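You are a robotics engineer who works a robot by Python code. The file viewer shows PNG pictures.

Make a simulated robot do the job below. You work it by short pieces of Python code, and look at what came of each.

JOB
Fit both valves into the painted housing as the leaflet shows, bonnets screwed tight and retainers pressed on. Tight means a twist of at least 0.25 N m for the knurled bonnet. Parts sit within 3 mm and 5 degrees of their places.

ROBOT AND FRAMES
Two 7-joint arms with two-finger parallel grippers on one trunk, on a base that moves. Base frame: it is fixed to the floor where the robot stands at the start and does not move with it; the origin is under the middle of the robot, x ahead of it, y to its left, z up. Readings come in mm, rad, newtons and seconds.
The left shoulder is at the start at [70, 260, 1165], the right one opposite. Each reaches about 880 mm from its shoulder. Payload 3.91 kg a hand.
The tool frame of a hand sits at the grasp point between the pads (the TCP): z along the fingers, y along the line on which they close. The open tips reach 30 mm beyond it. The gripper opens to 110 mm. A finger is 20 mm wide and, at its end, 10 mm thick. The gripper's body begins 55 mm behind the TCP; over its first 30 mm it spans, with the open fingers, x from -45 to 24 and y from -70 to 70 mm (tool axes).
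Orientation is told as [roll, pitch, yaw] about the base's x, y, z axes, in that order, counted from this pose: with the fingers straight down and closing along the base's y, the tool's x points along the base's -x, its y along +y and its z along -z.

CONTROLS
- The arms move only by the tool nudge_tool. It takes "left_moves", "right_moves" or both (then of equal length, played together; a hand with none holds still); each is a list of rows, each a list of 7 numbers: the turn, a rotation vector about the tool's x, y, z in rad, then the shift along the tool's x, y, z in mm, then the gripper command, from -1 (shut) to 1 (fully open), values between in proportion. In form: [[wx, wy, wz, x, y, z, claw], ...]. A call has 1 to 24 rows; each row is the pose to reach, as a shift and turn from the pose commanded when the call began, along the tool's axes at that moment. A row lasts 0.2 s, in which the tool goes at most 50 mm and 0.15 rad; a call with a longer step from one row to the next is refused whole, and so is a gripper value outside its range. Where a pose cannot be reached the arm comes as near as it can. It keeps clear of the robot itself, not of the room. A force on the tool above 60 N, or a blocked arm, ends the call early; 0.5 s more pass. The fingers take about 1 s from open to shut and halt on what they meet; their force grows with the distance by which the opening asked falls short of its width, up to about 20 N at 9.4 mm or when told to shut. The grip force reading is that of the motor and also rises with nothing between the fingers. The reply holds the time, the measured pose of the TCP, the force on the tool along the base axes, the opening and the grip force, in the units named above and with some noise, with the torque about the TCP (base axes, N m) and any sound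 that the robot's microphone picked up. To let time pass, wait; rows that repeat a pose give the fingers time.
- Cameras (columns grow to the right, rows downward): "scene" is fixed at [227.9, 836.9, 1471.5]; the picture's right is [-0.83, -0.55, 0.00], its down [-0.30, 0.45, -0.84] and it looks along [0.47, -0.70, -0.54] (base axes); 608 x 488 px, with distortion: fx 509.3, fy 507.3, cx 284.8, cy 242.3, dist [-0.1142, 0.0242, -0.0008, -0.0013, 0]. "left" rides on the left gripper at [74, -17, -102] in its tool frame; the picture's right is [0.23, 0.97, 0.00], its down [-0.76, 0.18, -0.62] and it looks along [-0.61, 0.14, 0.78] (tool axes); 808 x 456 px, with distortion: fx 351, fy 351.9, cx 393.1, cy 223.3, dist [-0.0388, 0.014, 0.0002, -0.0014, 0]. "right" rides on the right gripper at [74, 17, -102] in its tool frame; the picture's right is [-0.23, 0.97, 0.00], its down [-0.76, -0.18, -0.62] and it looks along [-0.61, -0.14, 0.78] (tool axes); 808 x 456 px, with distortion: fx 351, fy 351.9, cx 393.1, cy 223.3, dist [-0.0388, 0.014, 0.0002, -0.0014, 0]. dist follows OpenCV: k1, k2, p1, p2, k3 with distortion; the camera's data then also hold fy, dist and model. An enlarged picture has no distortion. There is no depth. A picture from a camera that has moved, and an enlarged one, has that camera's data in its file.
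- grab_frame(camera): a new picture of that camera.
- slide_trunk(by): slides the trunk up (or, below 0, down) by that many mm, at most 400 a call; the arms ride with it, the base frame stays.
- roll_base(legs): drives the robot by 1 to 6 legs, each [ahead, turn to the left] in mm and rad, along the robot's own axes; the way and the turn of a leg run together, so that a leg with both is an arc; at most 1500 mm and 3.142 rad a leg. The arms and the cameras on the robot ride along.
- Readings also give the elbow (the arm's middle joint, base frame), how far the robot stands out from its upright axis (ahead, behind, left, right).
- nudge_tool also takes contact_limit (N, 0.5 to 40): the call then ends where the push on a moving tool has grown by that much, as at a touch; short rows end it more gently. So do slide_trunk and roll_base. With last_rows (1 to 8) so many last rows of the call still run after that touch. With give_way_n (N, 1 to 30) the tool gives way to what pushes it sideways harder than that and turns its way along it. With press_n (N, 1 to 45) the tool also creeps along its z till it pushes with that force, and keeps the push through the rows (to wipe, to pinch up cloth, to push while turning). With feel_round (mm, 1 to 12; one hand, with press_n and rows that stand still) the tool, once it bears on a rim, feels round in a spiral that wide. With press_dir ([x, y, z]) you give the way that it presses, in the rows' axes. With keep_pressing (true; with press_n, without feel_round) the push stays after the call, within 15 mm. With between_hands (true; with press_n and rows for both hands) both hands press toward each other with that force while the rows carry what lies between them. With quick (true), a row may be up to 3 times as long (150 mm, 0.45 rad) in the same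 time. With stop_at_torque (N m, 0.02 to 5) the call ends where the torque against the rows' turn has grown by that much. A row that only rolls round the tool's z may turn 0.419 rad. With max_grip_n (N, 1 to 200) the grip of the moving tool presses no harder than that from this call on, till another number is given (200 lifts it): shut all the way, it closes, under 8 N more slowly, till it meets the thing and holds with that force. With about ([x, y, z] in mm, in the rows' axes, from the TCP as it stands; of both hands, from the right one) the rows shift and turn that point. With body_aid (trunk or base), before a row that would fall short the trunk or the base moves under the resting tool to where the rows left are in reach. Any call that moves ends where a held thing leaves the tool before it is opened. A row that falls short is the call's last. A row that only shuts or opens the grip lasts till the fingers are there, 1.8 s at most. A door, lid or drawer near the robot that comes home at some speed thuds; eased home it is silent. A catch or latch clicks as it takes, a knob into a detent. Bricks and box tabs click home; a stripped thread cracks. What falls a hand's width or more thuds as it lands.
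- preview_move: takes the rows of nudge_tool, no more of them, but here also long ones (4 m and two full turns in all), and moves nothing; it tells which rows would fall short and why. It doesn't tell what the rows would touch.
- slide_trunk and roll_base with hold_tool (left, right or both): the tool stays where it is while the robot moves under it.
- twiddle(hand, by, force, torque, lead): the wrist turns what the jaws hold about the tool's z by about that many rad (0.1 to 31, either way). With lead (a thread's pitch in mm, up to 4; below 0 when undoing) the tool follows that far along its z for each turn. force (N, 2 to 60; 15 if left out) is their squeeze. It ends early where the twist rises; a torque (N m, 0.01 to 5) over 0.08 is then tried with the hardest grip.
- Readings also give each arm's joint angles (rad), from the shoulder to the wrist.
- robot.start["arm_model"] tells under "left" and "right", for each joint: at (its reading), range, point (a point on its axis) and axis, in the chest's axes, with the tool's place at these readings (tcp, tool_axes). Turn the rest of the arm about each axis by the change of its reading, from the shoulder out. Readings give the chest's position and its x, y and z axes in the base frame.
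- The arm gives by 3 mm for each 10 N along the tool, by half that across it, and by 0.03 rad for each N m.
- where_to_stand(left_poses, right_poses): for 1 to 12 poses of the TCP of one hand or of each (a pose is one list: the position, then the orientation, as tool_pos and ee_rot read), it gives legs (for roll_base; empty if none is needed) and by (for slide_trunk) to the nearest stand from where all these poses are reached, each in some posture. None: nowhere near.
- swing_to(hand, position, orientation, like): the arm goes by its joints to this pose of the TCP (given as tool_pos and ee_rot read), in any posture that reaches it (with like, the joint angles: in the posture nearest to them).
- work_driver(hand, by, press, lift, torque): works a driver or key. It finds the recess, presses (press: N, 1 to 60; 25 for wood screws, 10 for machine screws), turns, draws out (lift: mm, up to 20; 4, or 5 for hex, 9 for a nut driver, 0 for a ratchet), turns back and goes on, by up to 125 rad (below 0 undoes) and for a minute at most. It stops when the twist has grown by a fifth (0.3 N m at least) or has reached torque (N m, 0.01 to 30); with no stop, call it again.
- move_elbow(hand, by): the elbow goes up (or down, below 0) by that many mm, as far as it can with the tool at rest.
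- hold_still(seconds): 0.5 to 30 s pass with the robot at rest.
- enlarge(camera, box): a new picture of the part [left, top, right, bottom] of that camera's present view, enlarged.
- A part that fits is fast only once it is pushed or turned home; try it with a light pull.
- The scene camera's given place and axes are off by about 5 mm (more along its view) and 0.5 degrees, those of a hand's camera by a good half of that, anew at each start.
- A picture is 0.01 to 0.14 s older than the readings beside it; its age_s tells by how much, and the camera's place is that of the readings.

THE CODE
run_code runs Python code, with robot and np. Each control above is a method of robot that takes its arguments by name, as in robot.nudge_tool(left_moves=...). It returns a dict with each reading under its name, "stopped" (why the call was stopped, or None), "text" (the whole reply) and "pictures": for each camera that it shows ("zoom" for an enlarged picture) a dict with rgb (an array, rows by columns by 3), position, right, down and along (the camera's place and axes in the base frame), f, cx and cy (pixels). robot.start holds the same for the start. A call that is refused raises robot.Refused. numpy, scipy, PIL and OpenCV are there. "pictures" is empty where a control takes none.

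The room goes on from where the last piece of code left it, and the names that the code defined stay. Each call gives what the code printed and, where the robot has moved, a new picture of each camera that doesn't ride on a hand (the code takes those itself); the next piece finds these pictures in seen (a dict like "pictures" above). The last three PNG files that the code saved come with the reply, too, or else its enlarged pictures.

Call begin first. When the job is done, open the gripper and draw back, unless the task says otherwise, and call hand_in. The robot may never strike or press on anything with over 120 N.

Request:
begin()

```text
The code runs in /workdir/runs/start0.
clock: 0.0
left_tool_pos: [366.0, 417.4, 1207.3]
left_ee_rot: [0.001, 0.0, 0.001]
left_wrist_force: [0.2, 0.7, -0.4]
left_moment: [0.02, -0.02, 0.0]
left_gripper_width: 110.0
left_gripper_force: 0.0
left_joint angles: [-0.061, 2.47, 0.38, 2.025, -1.269, 0.892, 2.384]
left_elbow: [115.7, 485.3, 1465.2]
right_tool_pos: [313.6, -35.7, 1236.8]
right_ee_rot: [0.001, -0.001, -0.002]
right_wrist_force: [0.3, 0.5, -0.6]
right_moment: [0.0, 0.01, -0.01]
right_gripper_width: 109.9
right_gripper_force: 0.0
right_joint angles: [2.466, 0.155, -1.386, 1.948, -1.459, 0.932, -2.775]
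right_elbow: [301.9, -290.1, 1463.5]
trunk travel left (down, up): [-675.0, 265.0]
robot x, y, heading: [3.0, 2.6, -0.002]
stands out: [421.0, 284.0, 568.0, 355.0]
chest position: [0.4, 0.6, 1165.0]
chest axes: [[1.0, 0.0, -0.0001], [0.0, 1.0, -0.0002], [0.0001, 0.0002, 1.0]]
at 0 s; pictures: scene
```

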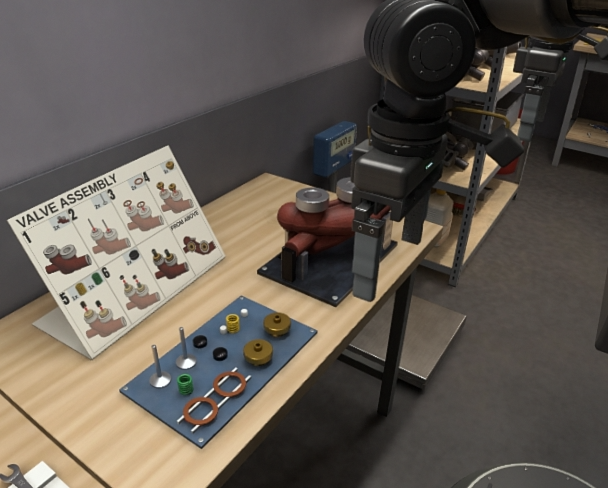

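```python
import numpy as np, cv2
from PIL import Image
def save(p,name,scale=1):
    im=Image.fromarray(p['rgb'])
    if scale!=1: im=im.resize((int(im.width*scale),int(im.height*scale)),Image.LANCZOS)
    im.save(name)
r=robot.enlarge(camera='scene',box=[0,135,240,365]); save(r['pictures']['zoom'],'z1.png'); print(r['text'])
print({k:(v.shape if k=='rgb' else v) for k,v in r['pictures']['zoom'].items()})
r=robot.grab_frame(camera='left'); save(r['pictures']['left'],'l.png')
print({k:(v.shape if k=='rgb' else v) for k,v in r['pictures']['left'].items()})
r=robot.grab_frame(camera='right'); save(r['pictures']['right'],'r.png')
print(robot.start.keys()); print(robot.start['arm_model'])
```

```text
2.02 times; it has an f, cx and cy of its own
{'position': array([ 227.9,  836.9, 1471.5]), 'right': array([-0.8341, -0.5515,  0.    ]), 'down': array([-0.2955,  0.447 , -0.8443]), 'along': array([ 0.4657, -0.7043, -0.5359]), 'f': 1029.8, 'cx': 649.3, 'cy': 226.1, 'age_s': 0.044, 'rgb': (486, 608, 3)}
{'position': array([ 292.5,  400.3, 1310.7]), 'right': array([-2.271e-01,  9.738e-01,  3.000e-04]), 'down': array([0.762 , 0.1776, 0.6228]), 'along': array([ 0.6065,  0.1417, -0.7824]), 'f': 351.0, 'cx': 393.1, 'cy': 223.3, 'fy': 351.9, 'dist': array([-0.0388,  0.014 ,  0.0002, -0.0014,  0.    ]), 'model': 'radial', 'age_s': 0.027, 'rgb': (456, 808, 3)}
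dict_keys(['stopped', 'text', 'clock', 'left_tool_pos', 'left_ee_rot', 'left_wrist_force', 'left_moment', 'left_gripper_width', 'left_gripper_force', 'left_joint angles', 'left_elbow', 'right_tool_pos', 'right_ee_rot', 'right_wrist_force', 'right_moment', 'right_gripper_width', 'right_gripper_force', 'right_joint angles', 'right_elbow', 'trunk travel left (down, up)', 'robot x, y, heading', 'stands out', 'chest position', 'chest axes', 'pictures', 'arm_model'])
{'left': {'at': [-0.06178, 2.47016, 0.38135, 2.02458, -1.26885, 0.89204, 2.38499], 'range': [[-1.15192, 2.96706], [-0.40143, 2.56563], [-2.56563, 2.56563], [0.03491, 2.51327], [-1.46608, 1.46608], [-2.00713, 2.00713], [-3.00197, 3.00197]], 'point': [[69.9, 187.6, 0.1], [69.9, 260.0, 0.1], [75.4, 330.6, 88.8], [117.3, 486.3, 301.2], [322.8, 375.6, 282.1], [366.6, 417.1, 233.5], [366.7, 417.1, 178.5]], 'axis': [[0.0, -1.0, -0.0002], [0.9981, 0.0, -0.0617], [-0.0483, -0.622, -0.7816], [0.3358, 0.7268, -0.5992], [-0.4558, -0.4313, -0.7786], [-0.6872, 0.7265, -0.0002], [-0.0005, -0.0002, 1.0]], 'slides': [False, False, False, False, False, False, False], 'tcp': [366.7, 417.1, 43.5], 'tool_axes': [[-1.0, -0.001, -0.0005], [-0.001, 1.0, 0.0002], [0.0005, 0.0002, -1.0]]}, 'right': {'at': [2.4658, 0.15568, -1.38527, 1.94709, -1.45997, 0.93201, -2.7749], 'range': [[-1.15192, 2.96706], [-0.40143, 2.56563], [-2.56563, 2.56563], [0.03491, 2.51327], [-1.46608, 1.46608], [-2.00713, 2.00713], [-3.00197, 3.00197]], 'point': [[69.9, -188.0, 0.1], [69.9, -260.3, 0.0], [140.0, -277.9, 87.5], [302.2, -288.9, 299.0], [256.2, -59.6, 308.7], [314.4, -37.3, 262.5], [314.4, -37.2, 207.5]], 'axis': [[0.0, -1.0, -0.0002], [0.7802, 0.0001, -0.6255], [0.6179, -0.1551, 0.7708], [-0.7847, -0.1823, 0.5924], [0.5568, 0.2126, 0.803], [-0.3575, 0.9339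, 0.0006], [0.0001, 0.0007, -1.0]], 'slides': [False, False, False, False, False, False, False], 'tcp': [314.4, -37.1, 72.5], 'tool_axes': [[-1.0, 0.0012, -0.0001], [0.0012, 1.0, 0.0007], [0.0001, 0.0007, -1.0]]}}
at 0 s; pictures: z1.png, l.png, r.png
```

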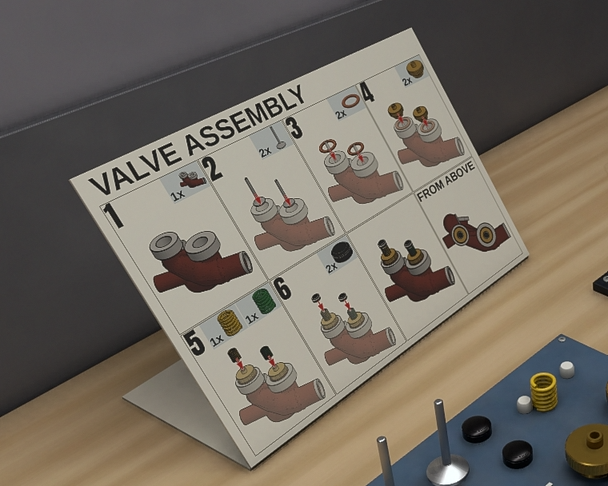

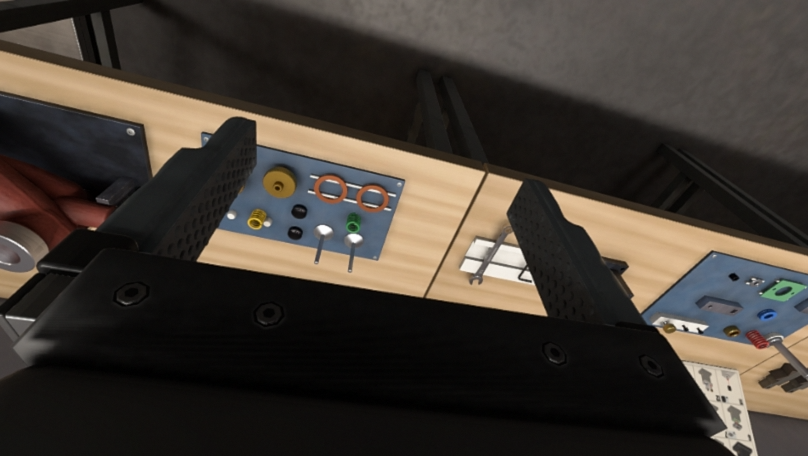

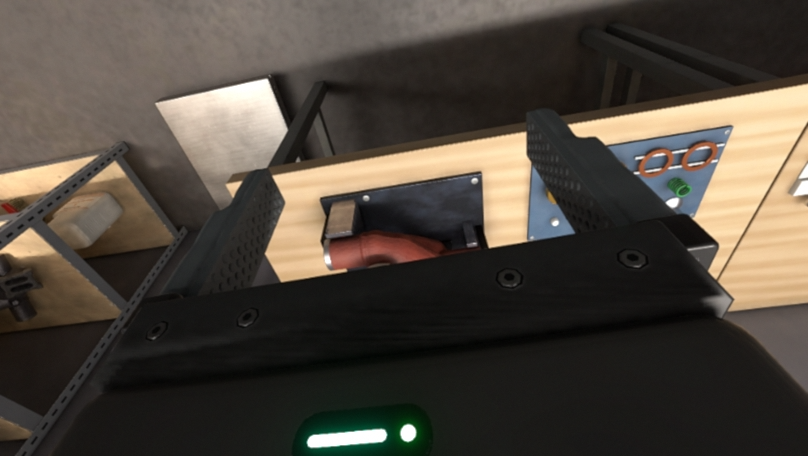

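```python
for i,b in enumerate([[10,185,130,285],[100,145,220,245],[50,260,170,360]]):
    r=robot.enlarge(camera='scene',box=b); save(r['pictures']['zoom'],f'z{i}.png',1.5)
```

```text
at 0 s; pictures: z0.png, z1.png, z2.png
```

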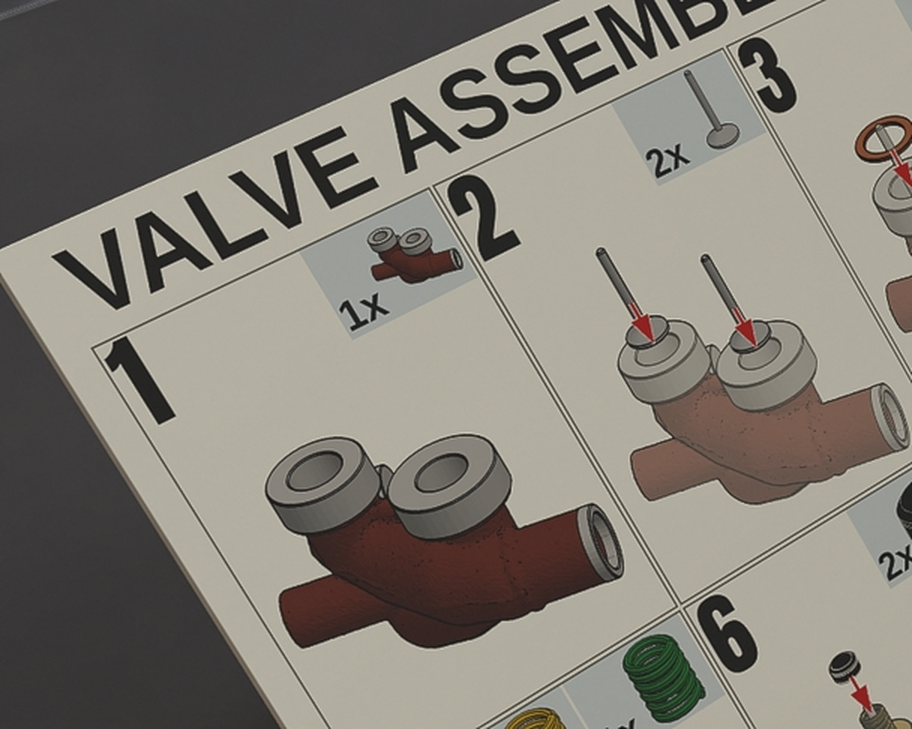

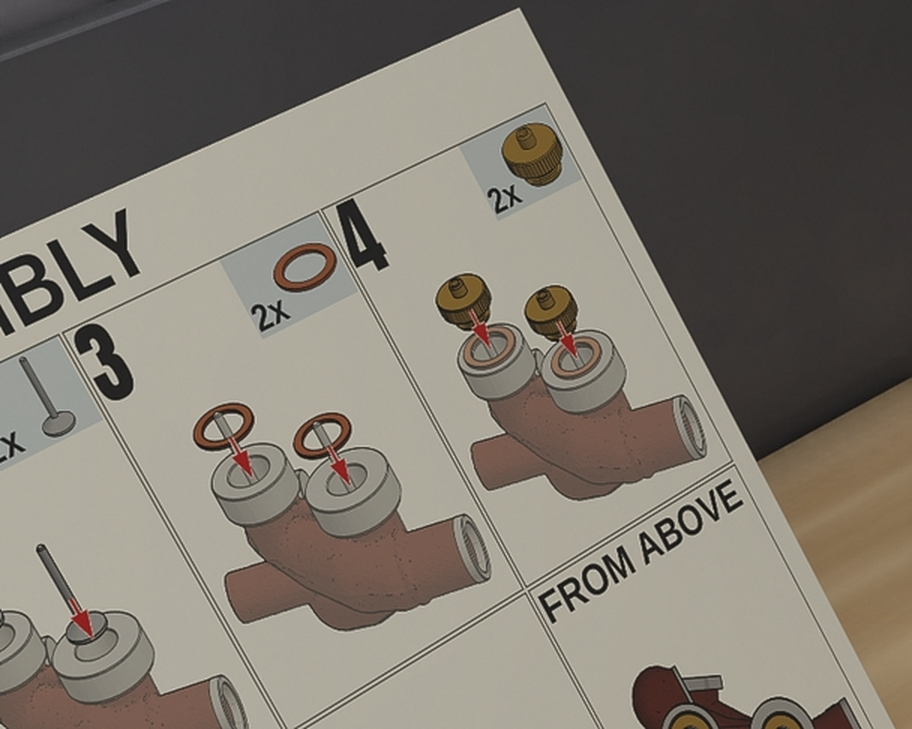

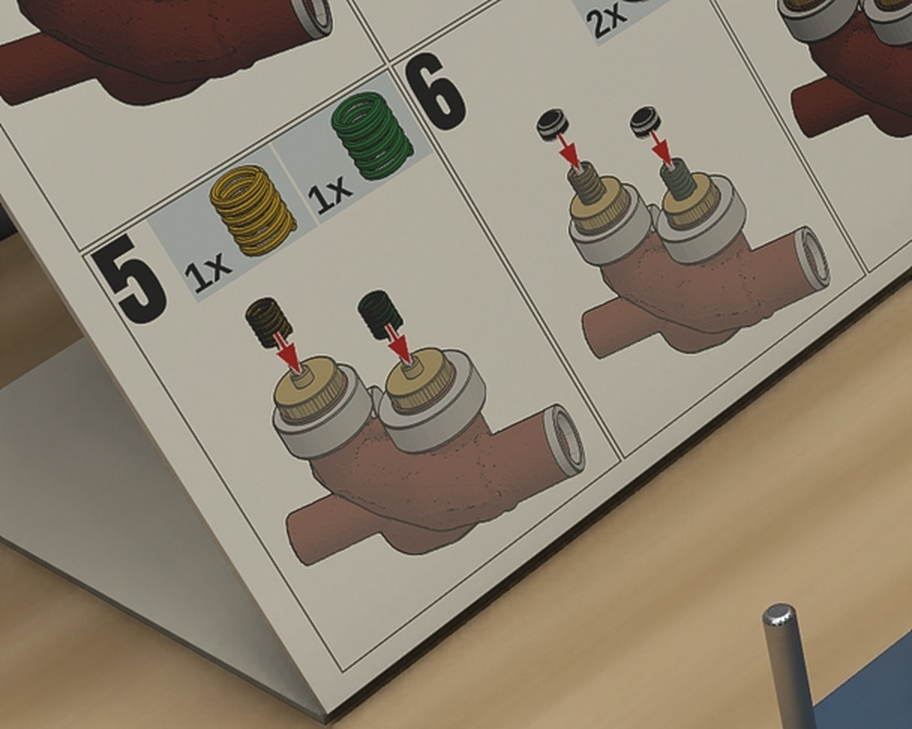

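```python
for i,b in enumerate([[140,205,235,290],[115,285,325,450],[250,170,410,310]]):
    r=robot.enlarge(camera='scene',box=b); save(r['pictures']['zoom'],f'z{i}.png',1.5)
```

```text
at 0 s; pictures: z0.png, z1.png, z2.png
```

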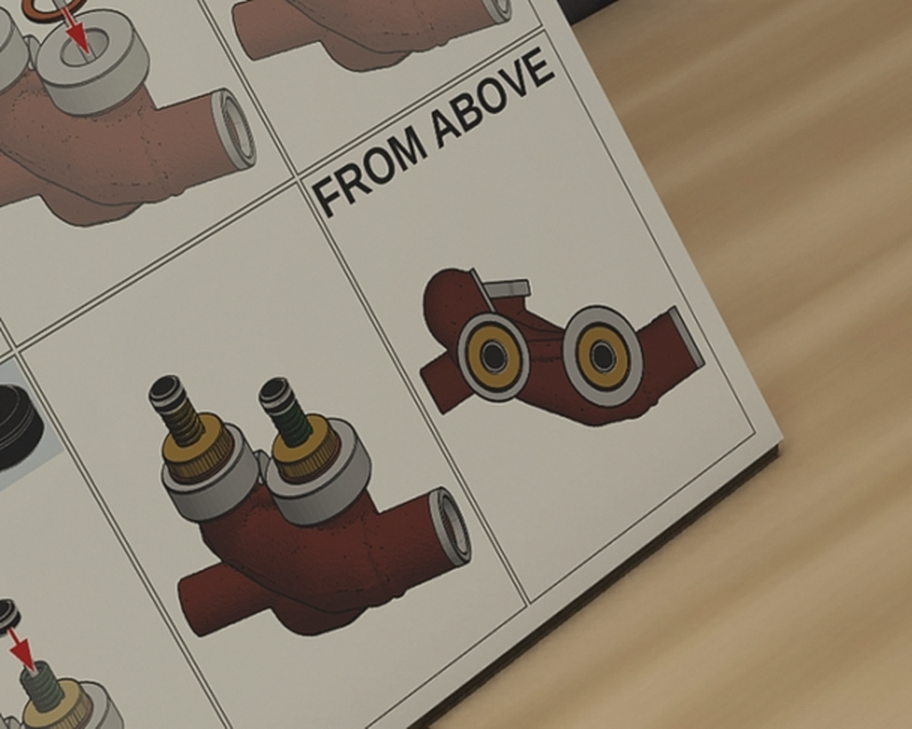

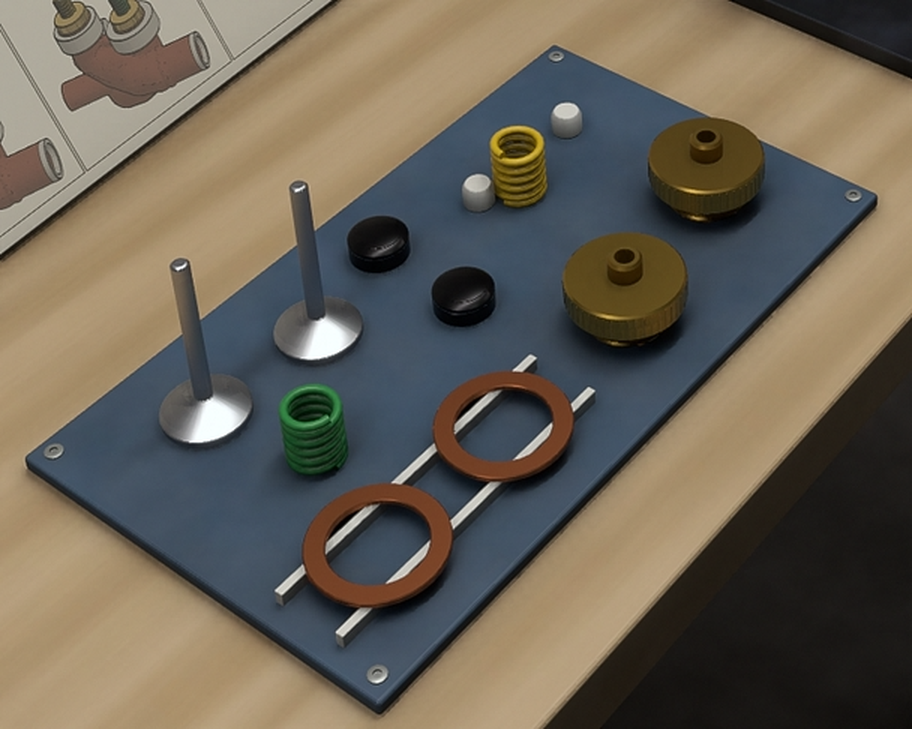

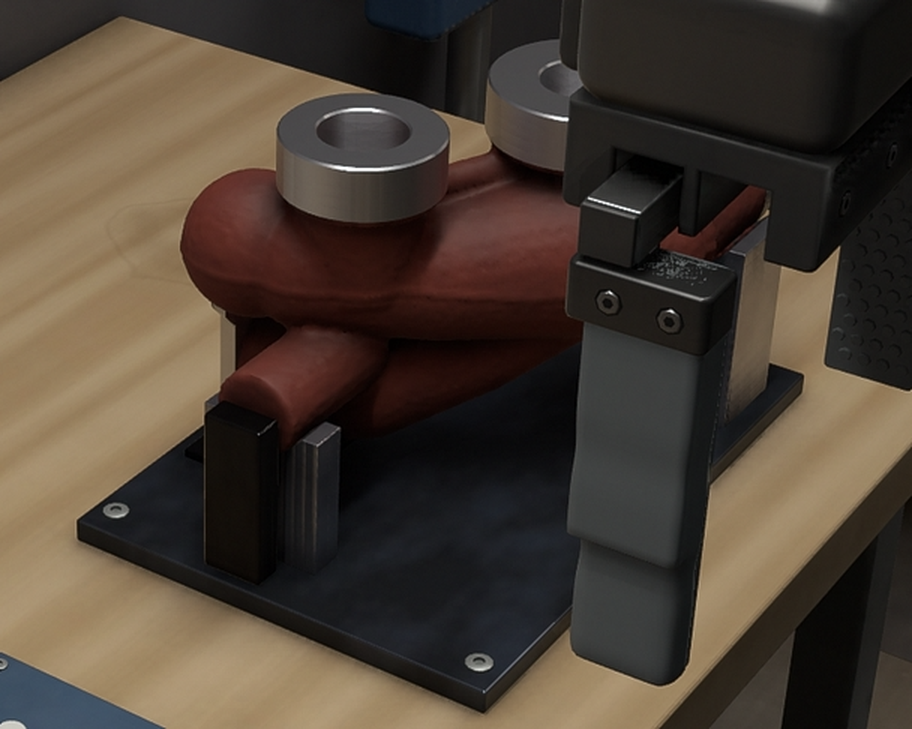

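```python
from scipy.spatial.transform import Rotation as Rot
np.set_printoptions(precision=3,suppress=True,linewidth=160)
R0=np.diag([-1.,1,-1])
def Rm(rpy): return Rot.from_euler('xyz',rpy).as_matrix()@R0
def rpy_of(R): return Rot.from_matrix(R@R0).as_euler('xyz')
def camR(p):
    M=np.array([p['right'],p['down'],p['along']],float).T
    U,_,Vt=np.linalg.svd(M); return U@Vt
def camK(p): return np.array([[p['f'],0,p['cx']],[0,p.get('fy',p['f']),p['cy']],[0,0,1.]])
def camD(p): return np.array(p.get('dist',np.zeros(5)),float)
def ray(p,uv):
    n=cv2.undistortPoints(np.array([[uv]],float),camK(p),camD(p))[0,0]
    d=camR(p)@np.array([n[0],n[1],1.]); return np.array(p['position'],float),d/np.linalg.norm(d)
def proj(p,X):
    X=np.atleast_2d(np.array(X,float)); Xc=(X-p['position'])@camR(p)
    return cv2.projectPoints(Xc,np.zeros(3),np.zeros(3),camK(p),camD(p))[0][:,0]
def onz(p,uv,z):
    o,d=ray(p,uv); return o+d*(z-o[2])/d[2]
def tri(obs):
    A=np.zeros((3,3));b=np.zeros(3);rs=[]
    for p,uv in obs:
        o,d=ray(p,uv);M=np.eye(3)-np.outer(d,d);A+=M;b+=M@o;rs.append((o,M))
    X=np.linalg.solve(A,b); return X,[round(float(np.linalg.norm(M@(X-o))),2) for o,M in rs]
S=robot.grab_frame(camera='scene')['pictures']['scene']
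L=robot.grab_frame(camera='left')['pictures']['left']
Rr=robot.grab_frame(camera='right')['pictures']['right']
print('tray corner',tri([(S,(201,440)),(L,(400,184)),(Rr,(727,130))]))
print('ring1',tri([(S,(201,410)),(L,(372,198)),(Rr,(700,156))]))
print('ring2',tri([(S,(230,384)),(L,(330,188)),(Rr,(656,162))]))
print('valve1 top',tri([(S,(154,345)),(L,(351,271))]))
print('valve2 top',tri([(S,(181,327)),(L,(316,263))]))
print('port1',tri([(S,(312,194)),(L,(10,255))]))
r=robot.enlarge(camera='left',box=[190,120,420,290]); save(r['pictures']['zoom'],'z0.png',1.3)
```

```text
tray corner (array([614.711, 490.529, 776.238]), [2.17, 2.56, 3.9])
ring1 (array([649.436, 448.66 , 786.498]), [2.33, 3.96, 3.02])
ring2 (array([646.446, 373.638, 784.322]), [3.35, 5.45, 3.61])
valve1 top (array([764.986, 431.96 , 861.333]), [1.46, 1.46])
valve2 top (array([763.457, 367.297, 856.232]), [2.07, 2.07])
port1 (array([740.61 , -47.633, 956.655]), [3.82, 3.82])
at 0 s; pictures: z0.png
```

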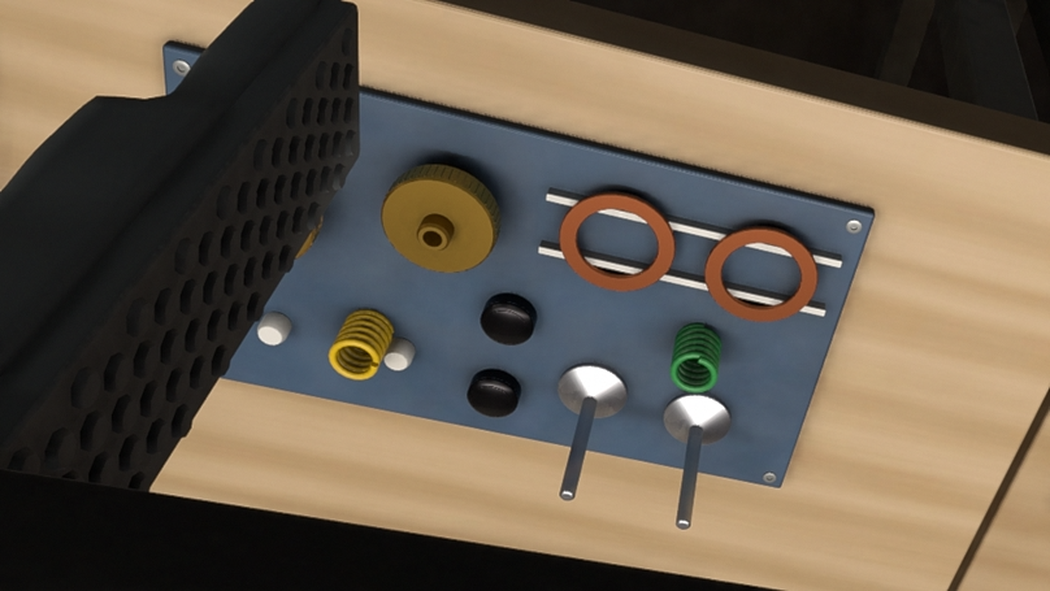

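```python
import time
r=robot.grab_frame(camera='left'); print(r.keys()); print(r['text'])
poses=[[650,450,810,0,0,0],[765,432,850,0,0,0],[650,220,820,0,0,0],[740,-47,1050,0,0,0],[720,-140,1050,0,0,0],[720,-140,950,0,0,0]]
print(robot.where_to_stand(left_poses=poses)['text'])
for z in (900,930,960): print(onz(S,(312,194),z),onz(S,(349,182),z))
print('table edge',onz(S,(215,487),770),onz(S,(441,229),770),onz(S,(268,174),770))
print('leaflet',onz(S,(93,359),770),onz(S,(229,255),770))
r=robot.enlarge(camera='right',box=[290,150,520,290]); save(r['pictures']['zoom'],'z0.png',1.3)
```

```text
dict_keys(['stopped', 'text', 'taken', 'pictures'])
taken
legs: [[0.0, -0.464], [167.7, 0.0], [0.0, 0.202]]
by: 0.0
[ 791.675 -137.473  900.   ] [ 747.119 -249.687  900.   ]
[762.081 -86.325 930.   ] [ 719.863 -192.648  930.   ]
[732.486 -35.177 960.   ] [ 692.608 -135.61   960.   ]
table edge [548.153 540.005 770.   ] [ 520.965 -375.169  770.   ] [1114.075 -403.813  770.   ]
leaflet [912.667 467.326 770.   ] [920.23   40.262 770.   ]
at 0 s; pictures: scene, z0.png
```

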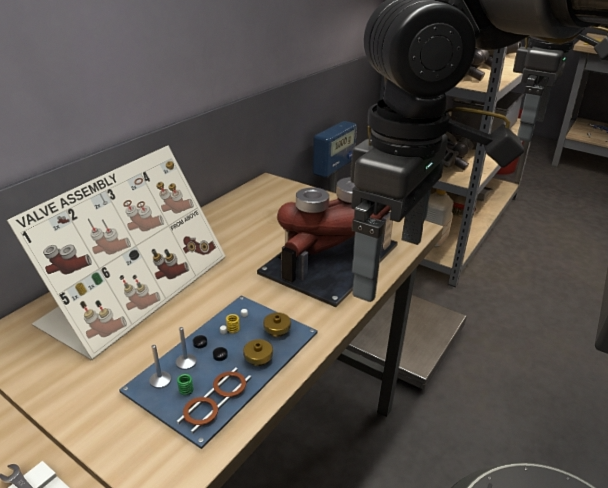

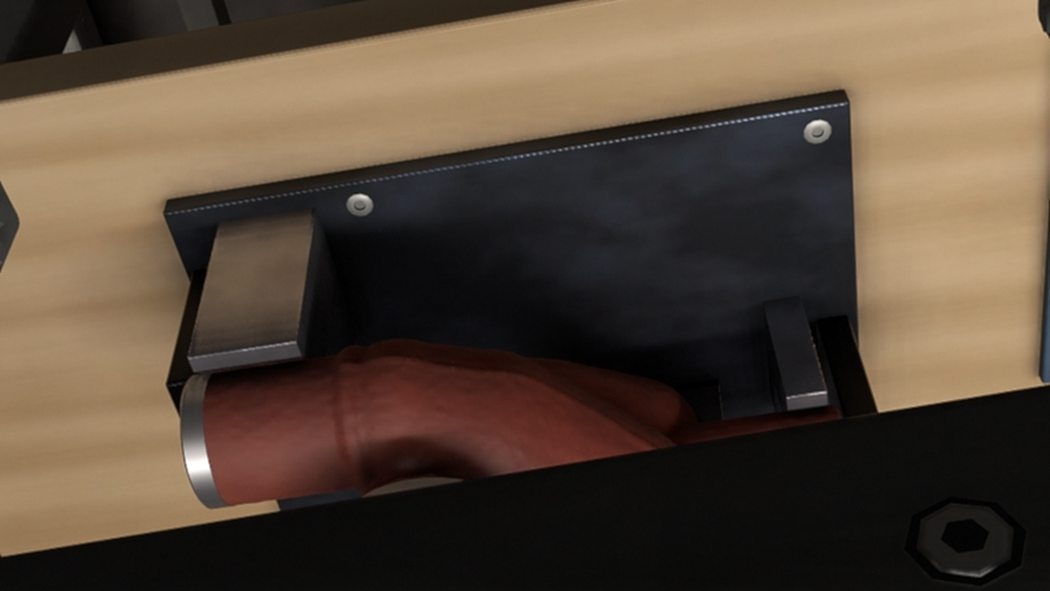

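```python
print('shelf leg',onz(S,(452,284),0),'table leg',onz(S,(383,415),0),'plate',onz(S,(422,385),60),onz(S,(466,316),60))
r=robot.roll_base(legs=[[0,-0.55],[225,0],[0,0.55]]); print(r['text'])
```

```text
shelf leg [  623.713 -1227.617     0.   ] table leg [ 581.286 -330.618    0.   ] plate [ 503.297 -483.215   60.   ] [ 483.082 -952.919   60.   ]
clock: 5.2
left_tool_pos: [558.3, 302.4, 1207.2]
left_ee_rot: [0.0, 0.0, 0.011]
left_wrist_force: [-0.6, 0.0, 0.4]
left_moment: [-0.01, 0.01, 0.0]
left_gripper_width: 110.0
left_gripper_force: 0.0
left_joint angles: [-0.061, 2.47, 0.38, 2.025, -1.269, 0.892, 2.384]
left_elbow: [306.1, 367.4, 1464.2]
right_tool_pos: [509.7, -152.0, 1237.2]
right_ee_rot: [0.0, 0.0, 0.011]
right_wrist_force: [-0.4, 0.0, 0.0]
right_moment: [-0.03, -0.02, 0.01]
right_gripper_width: 109.9
right_gripper_force: 0.0
right_joint angles: [2.466, 0.155, -1.384, 1.948, -1.461, 0.932, -2.775]
right_elbow: [500.5, -406.3, 1463.0]
trunk travel left (down, up): [-675.0, 265.0]
robot x, y, heading: [197.5, -118.4, 0.01]
stands out: [421.0, 284.0, 569.0, 354.0]
chest position: [195.3, -118.5, 1164.7]
chest axes: [[0.9999, 0.0108, 0.0001], [-0.0108, 0.9999, -0.0007], [-0.0001, 0.0006, 1.0]]
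at 5 s; pictures: scene
```

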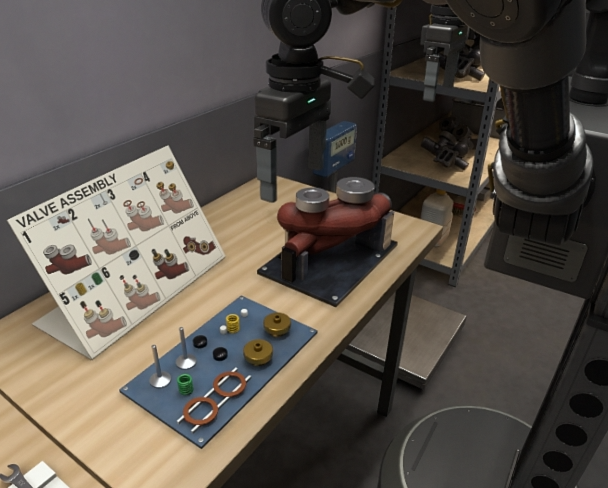

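```python
last={'r':r}
grip={'left':1.0,'right':1.0}
def upd(r):
    last['r']=r; return r
def pose(h,r=None):
    r=r or last['r']; return np.array(r[h+'_tool_pos'],float),Rm(r[h+'_ee_rot'])
def show(h,r=None):
    r=r or last['r']
    print(h,'t',r['clock'],'pos',r[h+'_tool_pos'],'rot',r[h+'_ee_rot'],'F',r[h+'_wrist_force'],'M',r[h+'_moment'],'w',r[h+'_gripper_width'],'gf',r[h+'_gripper_force'],'stop',r['stopped'])
    known=('clock','left_','right_','trunk travel','robot x','stands out','chest ')
    ex=[l for l in r['text'].split('\n') if not l.startswith(known)]
    if ex: print('   >>',' | '.join(ex))
def meas(h,n=3):
    P=[];Q=[]
    for i in range(n):
        r=upd(robot.hold_still(seconds=0.5)); p,R=pose(h,r); P.append(p);Q.append(R)
    return np.mean(P,0),Rot.from_matrix(np.array(Q)).mean().as_matrix()
def w2g(w): return float(np.clip(w/55.-1,-1,1))
def mkrows(p0,Rs,p1,R1,g,step=30,astep=0.12,g0=None):
    dp=Rs.T@(np.array(p1,float)-p0); dw=Rot.from_matrix(Rs.T@R1).as_rotvec()
    n=max(1,int(np.ceil(np.linalg.norm(dp)/step)),int(np.ceil(np.linalg.norm(dw)/astep)))
    return [[*map(float,dw*(i/n)),*map(float,dp*(i/n)),g] for i in range(1,n+1)]
def nudge(h,rows,**kw):
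    r=upd(robot.nudge_tool(**{h+'_moves':rows},**kw)); grip[h]=rows[-1][6]; return r
def go(h,p=None,rpy=None,R=None,g=None,step=30,astep=0.1,quiet=False,cur=None,**kw):
    g=grip[h] if g is None else g
    if rpy is not None: R=Rm(rpy)
    for it in range(6):
        p0,Rs=cur if (cur is not None and it==0) else pose(h)
        if it==0:
            p=p0 if p is None else np.array(p,float); R=Rs if R is None else R
        rows=mkrows(p0,Rs,p,R,g,step,astep)
        more=len(rows)>24
        r=nudge(h,rows[:24],**kw)
        if r['stopped'] or not more: break
    if not quiet: show(h,r)
    return r
def rel(h,d,step=10,g=None,quiet=False,hold=0,**kw):
    # shift in base axes relative to the commanded pose
    g=grip[h] if g is None else g
    p0,Rs=pose(h); rows=mkrows(p0,Rs,p0+np.array(d,float),Rs,g,step)
    rows+= [rows[-1]]*hold
    r=nudge(h,rows,**kw)
    if not quiet: show(h,r)
    return r
def setw(h,w,quiet=False,**kw):
    r=nudge(h,[[0,0,0,0,0,0,w2g(w)]],**kw)
    if not quiet: show(h,r)
    return r
def grab(c): return robot.grab_frame(camera=c)['pictures'][c]
def zoom(c,box): return robot.enlarge(camera=c,box=[int(b) for b in box])['pictures']['zoom']
P=[];Q=[];C=[]
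for i in range(8):
    r=upd(robot.hold_still(seconds=0.5)); P.append(r['left_tool_pos']);Q.append(r['left_ee_rot']); C.append(grab('left')['position'])
print(np.array(P),np.array(Q),np.array(C))
for h,p in (('left',[620,330,1000]),('right',[560,-100,1120])):
    p0,Rs=pose(h); print(robot.preview_move(**{h+'_moves':mkrows(p0,Rs,p,Rm([0,0,0]),1)})['text'])
```

```text
[[ 558.6  301.9 1207.3]
 [ 557.7  302.4 1206.9]
 [ 557.7  302.3 1206.9]
 [ 557.7  302.3 1206.9]
 [ 557.7  302.3 1206.9]
 [ 557.7  302.3 1206.9]
 [ 557.7  302.3 1206.9]
 [ 557.7  302.4 1206.9]] [[0.    0.    0.011]
 [0.    0.    0.011]
 [0.    0.    0.011]
 [0.    0.    0.011]
 [0.    0.    0.011]
 [0.    0.    0.011]
 [0.    0.    0.011]
 [0.    0.    0.011]] [[ 486.   282.5 1310.9]
 [ 486.   282.4 1310.9]
 [ 486.   282.4 1310.9]
 [ 486.   282.4 1310.9]
 [ 486.   282.4 1310.9]
 [ 486.   282.4 1310.9]
 [ 486.   282.4 1310.9]
 [ 486.   282.4 1310.9]]
every row is in reach
every row is in reach
at 9 s; pictures: scene
```

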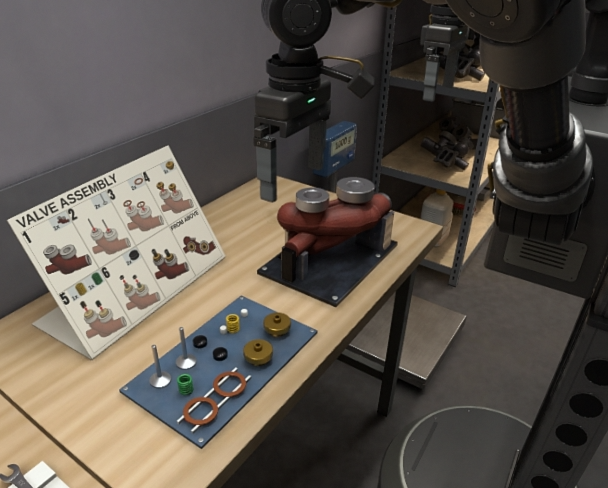

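```python
views=[]
def snap(c,name=None,scale=1):
    p=grab(c); h=c if c!='scene' else 'left'
    p['tcp'],p['Rt']=pose(h); p['cam']=c; views.append(p)
    if name: save(p,name,scale)
    return p
go('left',[660,340,980],[0,0,0])
V=snap('left','l.png',1.5); print(last['r']['left_joint angles'],last['r']['left_elbow'])
```

```text
left t 11.7 pos [659.8, 341.2, 981.7] rot [0.004, -0.001, 0.002] F [-0.1, -0.3, -0.1] M [-0.01, -0.01, 0.02] w 110.0 gf 0.1 stop None
   >> left joints allow a turn about the tool's z of: [5.411, -0.524]
[-0.674, 2.344, 0.351, 1.904, -0.932, 0.394, 2.428] [450.5, 406.4, 1358.2]
at 12 s; pictures: scene, l.png
```

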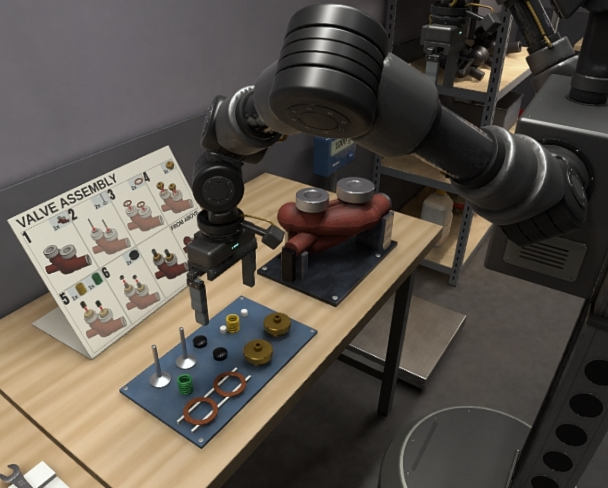

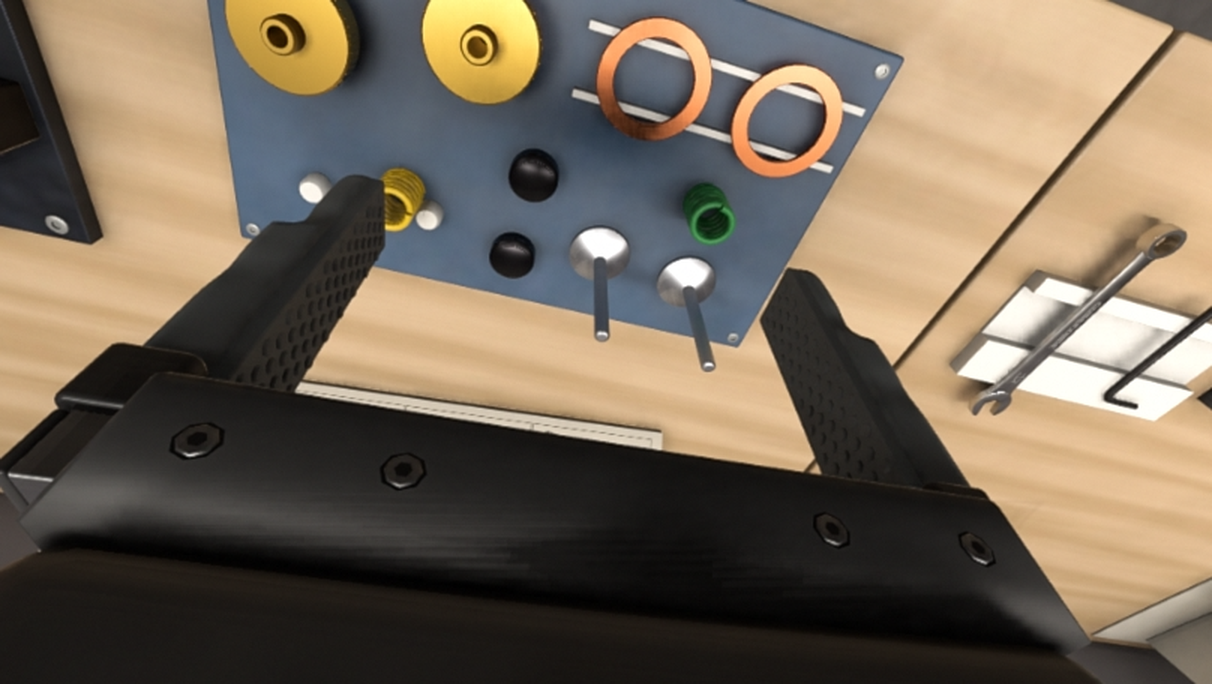

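```python
riv={'a':onz(V,np.array((881,71))/1.5,776),'b':onz(V,np.array((733,338))/1.5,776),'c':onz(V,np.array((252,230))/1.5,776),'e':onz(V,np.array((57,224))/1.5,780)}
riv['d']=riv['a']+riv['c']-riv['b']
print(riv)
def zoomat(c,p,X,rad_mm,minhalf=20):
    uv=proj(p,X)[0]; d=(np.array(X)-p['position'])@np.array(p['along'])
    H,W=p['rgb'].shape[:2]
    hh=max(minhalf,rad_mm*p['f']/d); hw=hh*W/H
    b=[uv[0]-hw,uv[1]-hh,uv[0]+hw,uv[1]+hh]
    b=[max(0,b[0]),max(0,b[1]),min(W,b[2]),min(H,b[3])]
    return zoom(c,np.round(b))
def crop(p,X,half=100,out=200):
    uv=proj(p,X)[0]; return cv2.getRectSubPix(p['rgb'],(2*half,2*half),(float(uv[0]),float(uv[1])))
ims=[]
for k in 'abce':
    z=zoomat('left',V,riv[k],15); print({a:b for a,b in z.items() if a!='rgb'},z['rgb'].shape); ims.append(crop(z,riv[k]))
Image.fromarray(np.hstack(ims)).save('m.png')
```

```text
{'a': array([612.36 , 492.078, 776.   ]), 'b': array([804.868, 485.464, 776.   ]), 'c': array([790.815, 144.959, 776.   ]), 'e': array([811.511,  24.333, 780.   ]), 'd': array([598.307, 151.574, 776.   ])}
{'position': array([ 587.1,  322.4, 1084.1]), 'right': array([-0.227,  0.974,  0.003]), 'down': array([0.761, 0.176, 0.624]), 'along': array([ 0.607,  0.144, -0.781]), 'f': 3780.6, 'cx': -1736.7, 'cy': 2160.7, 'age_s': 0.056} (455, 808, 3)
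{'position': array([ 587.1,  322.4, 1084.1]), 'right': array([-0.227,  0.974,  0.003]), 'down': array([0.761, 0.176, 0.624]), 'along': array([ 0.607,  0.144, -0.781]), 'f': 3947.6, 'cx': -674.9, 'cy': 208.4, 'age_s': 0.056} (455, 808, 3)
{'position': array([ 587.1,  322.4, 1084.1]), 'right': array([-0.227,  0.974,  0.003]), 'down': array([0.761, 0.176, 0.624]), 'along': array([ 0.607,  0.144, -0.781]), 'f': 3898.5, 'cx': 2936.4, 'cy': 1018.4, 'age_s': 0.056} (455, 808, 3)
{'position': array([ 587.1,  322.4, 1084.1]), 'right': array([-0.227,  0.974,  0.003]), 'down': array([0.761, 0.176, 0.624]), 'along': array([ 0.607,  0.144, -0.781]), 'f': 3890.4, 'cx': 4424.2, 'cy': 1069.2, 'age_s': 0.056} (455, 808, 3)
at 12 s; pictures: m.png
```

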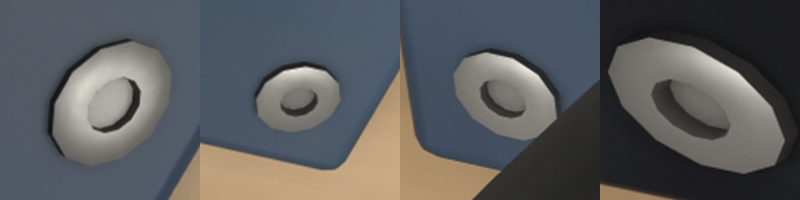

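```python
def rect(p,X,half=10,res=0.05):
    n=int(2*half/res); g=(np.arange(n)-(n-1)/2)*res
    # picture: up = +x, left = +y (as the robot sees it from above)
    YY,XX=np.meshgrid(-g,-g); P=np.stack([X[0]+XX,X[1]+YY,np.full_like(XX,X[2])],-1).reshape(-1,3)
    Xc=(P-p['position'])@camR(p)
    if 'dist' in p: uv=cv2.projectPoints(Xc,np.zeros(3),np.zeros(3),camK(p),camD(p))[0][:,0]
    else: uv=np.stack([p['f']*Xc[:,0]/Xc[:,2]+p['cx'],p['f']*Xc[:,1]/Xc[:,2]+p['cy']],-1)
    uv=uv.reshape(n,n,2).astype(np.float32)
    im=cv2.remap(p['rgb'],uv[...,0],uv[...,1],cv2.INTER_LINEAR)
    return im,(lambda c,r:np.array([X[0]-(r-(n-1)/2)*res,X[1]-(c-(n-1)/2)*res,X[2]]))
def inview(p,X,m=12):
    uv=proj(p,X)[0];H,W=p['rgb'].shape[:2]
    return m<uv[0]<W-m and m<uv[1]<H-m and (np.array(X)-p['position'])@np.array(p['along'])>30
calv=[]
def calshot(c,keys):
    p=snap(c); e={'p':p,'z':{}}
    for k in keys:
        if inview(p,riv[k]) and proj(p,riv[k])[0][1]<330: e['z'][k]=zoomat(c,p,riv[k],16)
    calv.append(e); return p
calshot('left','abcde')
for pos,rpy in [([600,330,1000],[0,0,0]),([640,420,940],[0,0.15,0.3]),([640,230,960],[0,0.1,-0.5]),([700,330,1000],[0,0,-1.5]),([700,250,1000],[0,0,-2.3]),([720,330,1020],[0,0,-3.1])]:
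    p0,Rs=pose('left'); t=robot.preview_move(left_moves=mkrows(p0,Rs,pos,Rm(rpy),1,60,0.3))['text']
    if 'every row' not in t: print('skip',pos,t); continue
    r=go('left',pos,rpy); upd(robot.hold_still(seconds=0.5))
    calshot('left','abcde')
    if r['stopped']: break
Image.fromarray(np.vstack([np.hstack([cv2.resize(rect(e['z'][k],riv[k],12,0.1)[0],(160,160)) if k in e['z'] else np.zeros((160,160,3),np.uint8) for k in 'abcde']) for e in calv])).save('m.png')
save(calv[-1]['p'],'l.png')
```

```text
left t 12.7 pos [599.3, 327.3, 1002.5] rot [0.0, 0.001, 0.002] F [-0.2, 0.6, 0.3] M [0.0, 0.0, -0.03] w 110.0 gf 0.0 stop None
   >> left joints allow a turn about the tool's z of: [5.585, -0.524]
left t 14.7 pos [641.0, 420.6, 935.7] rot [-0.007, 0.15, 0.298] F [0.2, -0.2, 1.0] M [-0.02, -0.02, 0.02] w 110.0 gf 0.0 stop None
   >> left joints allow a turn about the tool's z of: [5.585, -0.698]
left t 17.2 pos [639.1, 229.6, 961.1] rot [0.003, 0.105, -0.5] F [0.6, 0.0, -0.2] M [0.01, 0.03, 0.01] w 110.0 gf 0.0 stop None
   >> left joints allow a turn about the tool's z of: [5.236, -0.698]
left t 20.3 pos [699.6, 328.8, 998.4] rot [0.002, -0.009, -1.504] F [0.2, -1.2, 0.0] M [-0.02, 0.0, -0.01] w 110.0 gf 0.1 stop None
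   >> left joints allow a turn about the tool's z of: [4.014, -2.094]
left t 23.1 pos [699.7, 250.1, 1001.1] rot [-0.002, -0.001, -2.303] F [0.1, -0.3, -0.5] M [-0.02, 0.0, 0.01] w 110.0 gf 0.1 stop None
   >> left joints allow a turn about the tool's z of: [3.316, -2.793]
left t 25.7 pos [718.9, 328.9, 1018.7] rot [0.0, -0.004, -3.103] F [0.2, 0.1, -0.9] M [-0.02, -0.01, -0.05] w 110.0 gf 0.2 stop None
   >> left joints allow a turn about the tool's z of: [2.269, -3.84]
at 26 s; pictures: scene, m.png, l.png
```

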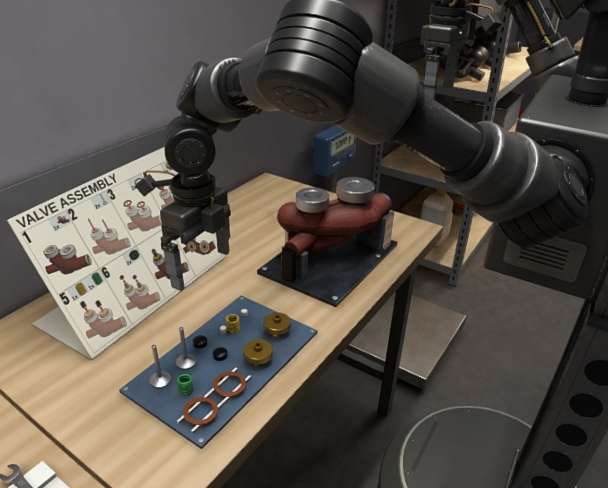

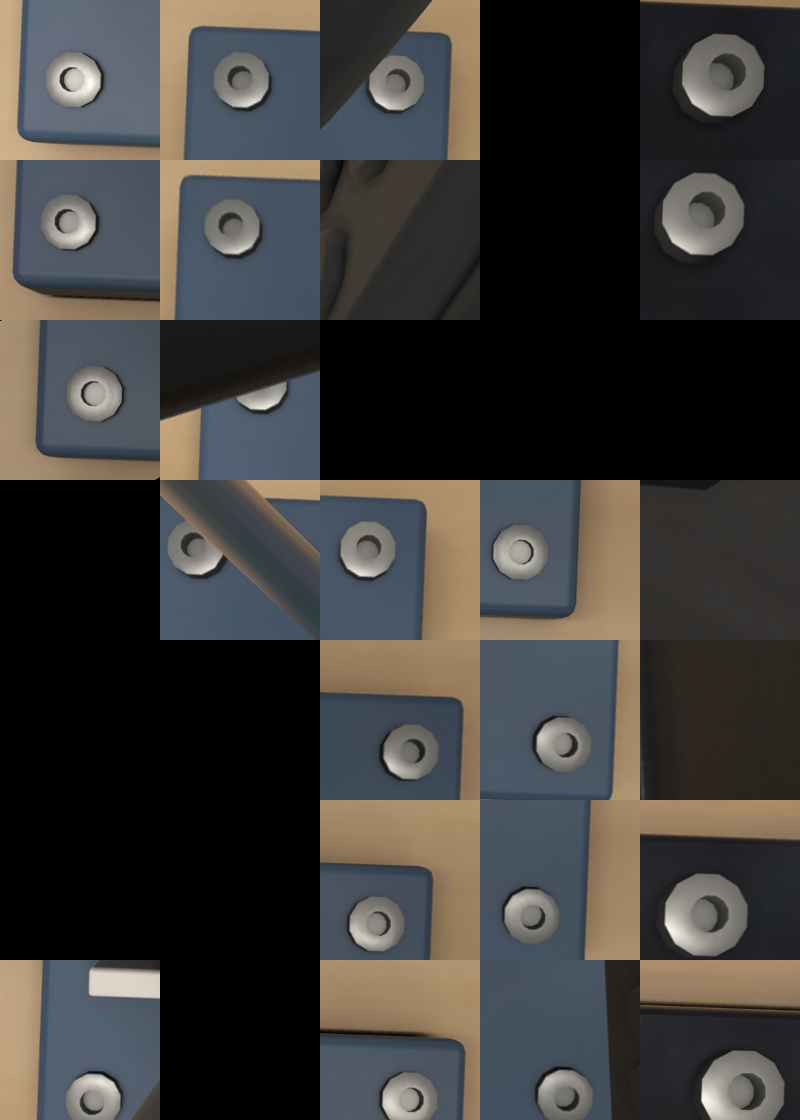

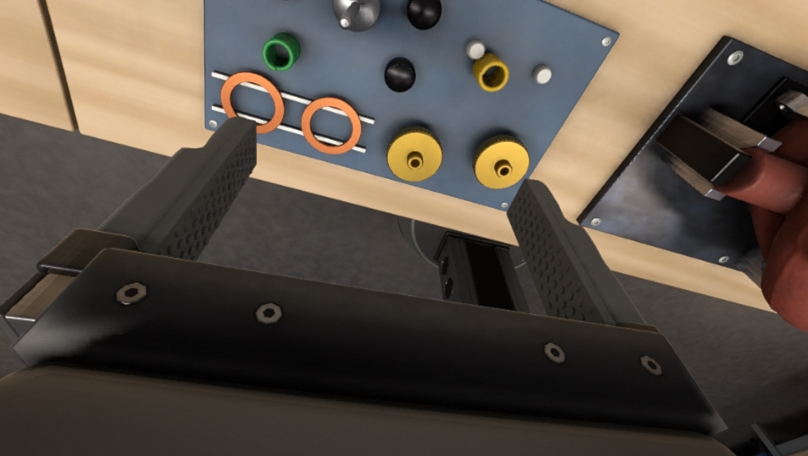

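```python
from scipy import ndimage as ndi
from scipy.optimize import least_squares
def findriv(z,X,dia):
    im,f=rect(z,X,17,0.1); a=cv2.GaussianBlur(im,(0,0),1).astype(int)
    m=((a[...,0]-a[...,2])>-6)&((a[...,0]-a[...,2])<26)&(a.sum(-1)>3*75)
    m=ndi.binary_opening(ndi.binary_fill_holes(m),iterations=5)
    lab,n=ndi.label(m);best=None
    for i in range(1,n+1):
        pts=np.argwhere(lab==i)[:,::-1].astype(np.int32); hull=cv2.convexHull(pts); A=cv2.contourArea(hull)
        if A<10: continue
        (cx,cy),rr=cv2.minEnclosingCircle(hull); d=2*np.sqrt(A/np.pi)*0.1
        if abs(d-dia)<0.07*dia and A/(np.pi*rr*rr)>0.88:
            M=cv2.moments(hull); best=(f(M['m10']/M['m00'],M['m01']/M['m00']),d)
    return best
obs=[]
for i,e in enumerate(calv):
    for k,z in e['z'].items():
        b=findriv(z,riv[k],12.4 if k in 'efg' else 8.3)
        if b is None: print(i,k,None); continue
        v=(b[0]-z['position'])@camR(z); obs.append((i,k,v[:2]/v[2])); print(i,k,b)
for e in calv:
    p=e['p']; print(p['Rt'].T@(p['position']-p['tcp']), Rot.from_matrix(p['Rt'].T@camR(p)).as_rotvec())
```

```text
0 a (array([612.401, 493.037, 776.   ]), np.float64(8.25299639195411))
0 b (array([804.82, 485.23, 776.  ]), np.float64(8.26494413623235))
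0 c (array([790.318, 145.491, 776.   ]), np.float64(8.206970934302747))
0 e (array([812.205,  23.906, 780.   ]), np.float64(12.317177353311038))
1 a (array([615.053, 493.789, 776.   ]), np.float64(8.205419375363785))
1 b (array([806.776, 486.587, 776.   ]), np.float64(8.236781479510862))
1 c None
1 e (array([815.37 ,  26.904, 780.   ]), np.float64(12.32596076074897))
2 a (array([613.268, 489.937, 776.   ]), np.float64(8.32174854451548))
2 b None
3 b None
3 c (array([792.371, 149.802, 776.   ]), np.float64(8.32098350212871))
3 d (array([599.466, 157.499, 776.   ]), np.float64(8.264173835271988))
3 e None
4 c (array([785.989, 143.341, 776.   ]), np.float64(8.22479282485457))
4 d (array([594.636, 151.054, 776.   ]), np.float64(8.148194650363667))
4 e None
5 c (array([784.195, 148.438, 776.   ]), np.float64(8.244506843692148))
5 d (array([592.874, 155.825, 776.   ]), np.float64(8.148194650363667))
5 e (array([806.262,  26.471, 780.   ]), np.float64(12.442395116871529))
6 a (array([603.231, 490.058, 776.   ]), np.float64(8.187555314641015))
6 c (array([781.851, 143.503, 776.   ]), np.float64(8.273027966061681))
6 d (array([589.76 , 150.791, 776.   ]), np.float64(8.17938701114632))
6 e (array([803.728,  20.957, 780.   ]), np.float64(12.461056483227125))
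[  72.635  -18.245 -102.546] [-0.566 -0.451  1.289]
[  73.839  -16.253 -101.879] [-0.566 -0.45   1.288]
[  71.902  -18.442 -103.897] [-0.567 -0.45   1.286]
[  72.923  -17.385 -103.012] [-0.566 -0.452  1.289]
[  74.21  -16.76 -102.39] [-0.566 -0.452  1.288]
[  73.991  -16.429 -101.616] [-0.567 -0.45   1.288]
[  74.73   -17.355 -103.915] [-0.57  -0.447  1.286]
at 26 s; pictures: none, as the robot has not moved
```

```python
def ba(mode,calv,obs,keys,verbose=True):
    def campose(p,x):
        if mode=='cam': Rc=camR(p); return p['position']+Rc@x[:3],Rc@Rot.from_rotvec(x[3:6]).as_matrix()
        Rn=Rot.from_rotvec([-0.5665,-0.4505,1.288]).as_matrix(); Rc=p['Rt']@Rn
        return p['tcp']+p['Rt']@np.array([74,-17,-102.])+Rc@x[:3],Rc@Rot.from_rotvec(x[3:6]).as_matrix()
    def res(x):
        out=[]
        for i,k,n in obs:
            o,Rc=campose(calv[i]['p'],x); X=x[6+3*keys.index(k):9+3*keys.index(k)]
            v=(X-o)@Rc; out+=list((v[:2]/v[2]-n)*v[2])
        return np.array(out+list(x[:3]/3*0.3)+list(x[3:6]/0.005*0.3))
    x0=np.concatenate([np.zeros(6)]+[riv[k] for k in keys]); s=least_squares(res,x0)
    if verbose:
        print(mode,'rms',np.sqrt(np.mean(s.fun[:-6]**2)),s.x[:3],s.x[3:6]*1000); print(s.x[6:].reshape(-1,3))
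        print([(o[0],o[1],*np.round(q,1).tolist()) for o,q in zip(obs,s.fun[:-6].reshape(-1,2))])
    return s.x
xa=ba('cam',calv,obs,list('abcde')); xb=ba('tcp',calv,obs,list('abcde'))
```

```text
cam rms 0.4069215546378911 [ 1.939 -3.333  6.039] [-4.094 -7.235 -0.568]
[[612.744 481.956 790.772]
 [798.298 478.475 783.086]
 [779.542 155.838 789.429]
 [599.282 163.335 789.843]
 [799.439  42.837 794.848]]
[(0, 'a', 0.9, -0.6), (0, 'b', 0.4, 0.2), (0, 'c', -0.2, -0.2), (0, 'e', 0.4, 0.4), (1, 'a', -0.2, 0.6), (1, 'b', -0.4, -0.2), (1, 'e', -0.3, -0.3), (2, 'a', -0.6, -0.4), (3, 'c', 0.6, -0.3), (3, 'd', 0.1, -0.0), (4, 'c', 0.1, 0.2), (4, 'd', -0.1, 0.3), (5, 'c', 0.2, 0.7), (5, 'd', -0.2, 0.6), (5, 'e', 0.2, 0.7), (6, 'a', 0.0, -0.4), (6, 'c', -0.3, -0.4), (6, 'd', -0.4, -0.7), (6, 'e', -0.4, -0.2)]
tcp rms 0.33247093316813325 [-0.404  2.524  0.141] [ 2.054  1.819 -5.518]
[[610.69  483.378 794.882]
 [784.854 472.469 803.725]
 [780.454 157.056 794.43 ]
 [599.468 163.151 794.689]
 [801.272  43.673 800.12 ]]
[(0, 'a', -0.6, 0.4), (0, 'b', -0.3, -0.1), (0, 'c', -0.4, -0.0), (0, 'e', -0.7, 0.5), (1, 'a', 0.7, -0.2), (1, 'b', 0.3, 0.1), (1, 'e', 0.8, -0.5), (2, 'a', -0.1, -0.1), (3, 'c', 0.1, 0.2), (3, 'd', 0.2, 0.1), (4, 'c', -0.1, -0.3), (4, 'd', -0.5, -0.3), (5, 'c', 0.3, 0.2), (5, 'd', 0.5, -0.1), (5, 'e', 0.0, 0.2), (6, 'a', -0.0, 0.1), (6, 'c', -0.4, -0.1), (6, 'd', 0.1, 0.2), (6, 'e', -0.0, -0.1)]
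at 26 s; pictures: none, as the robot has not moved
```

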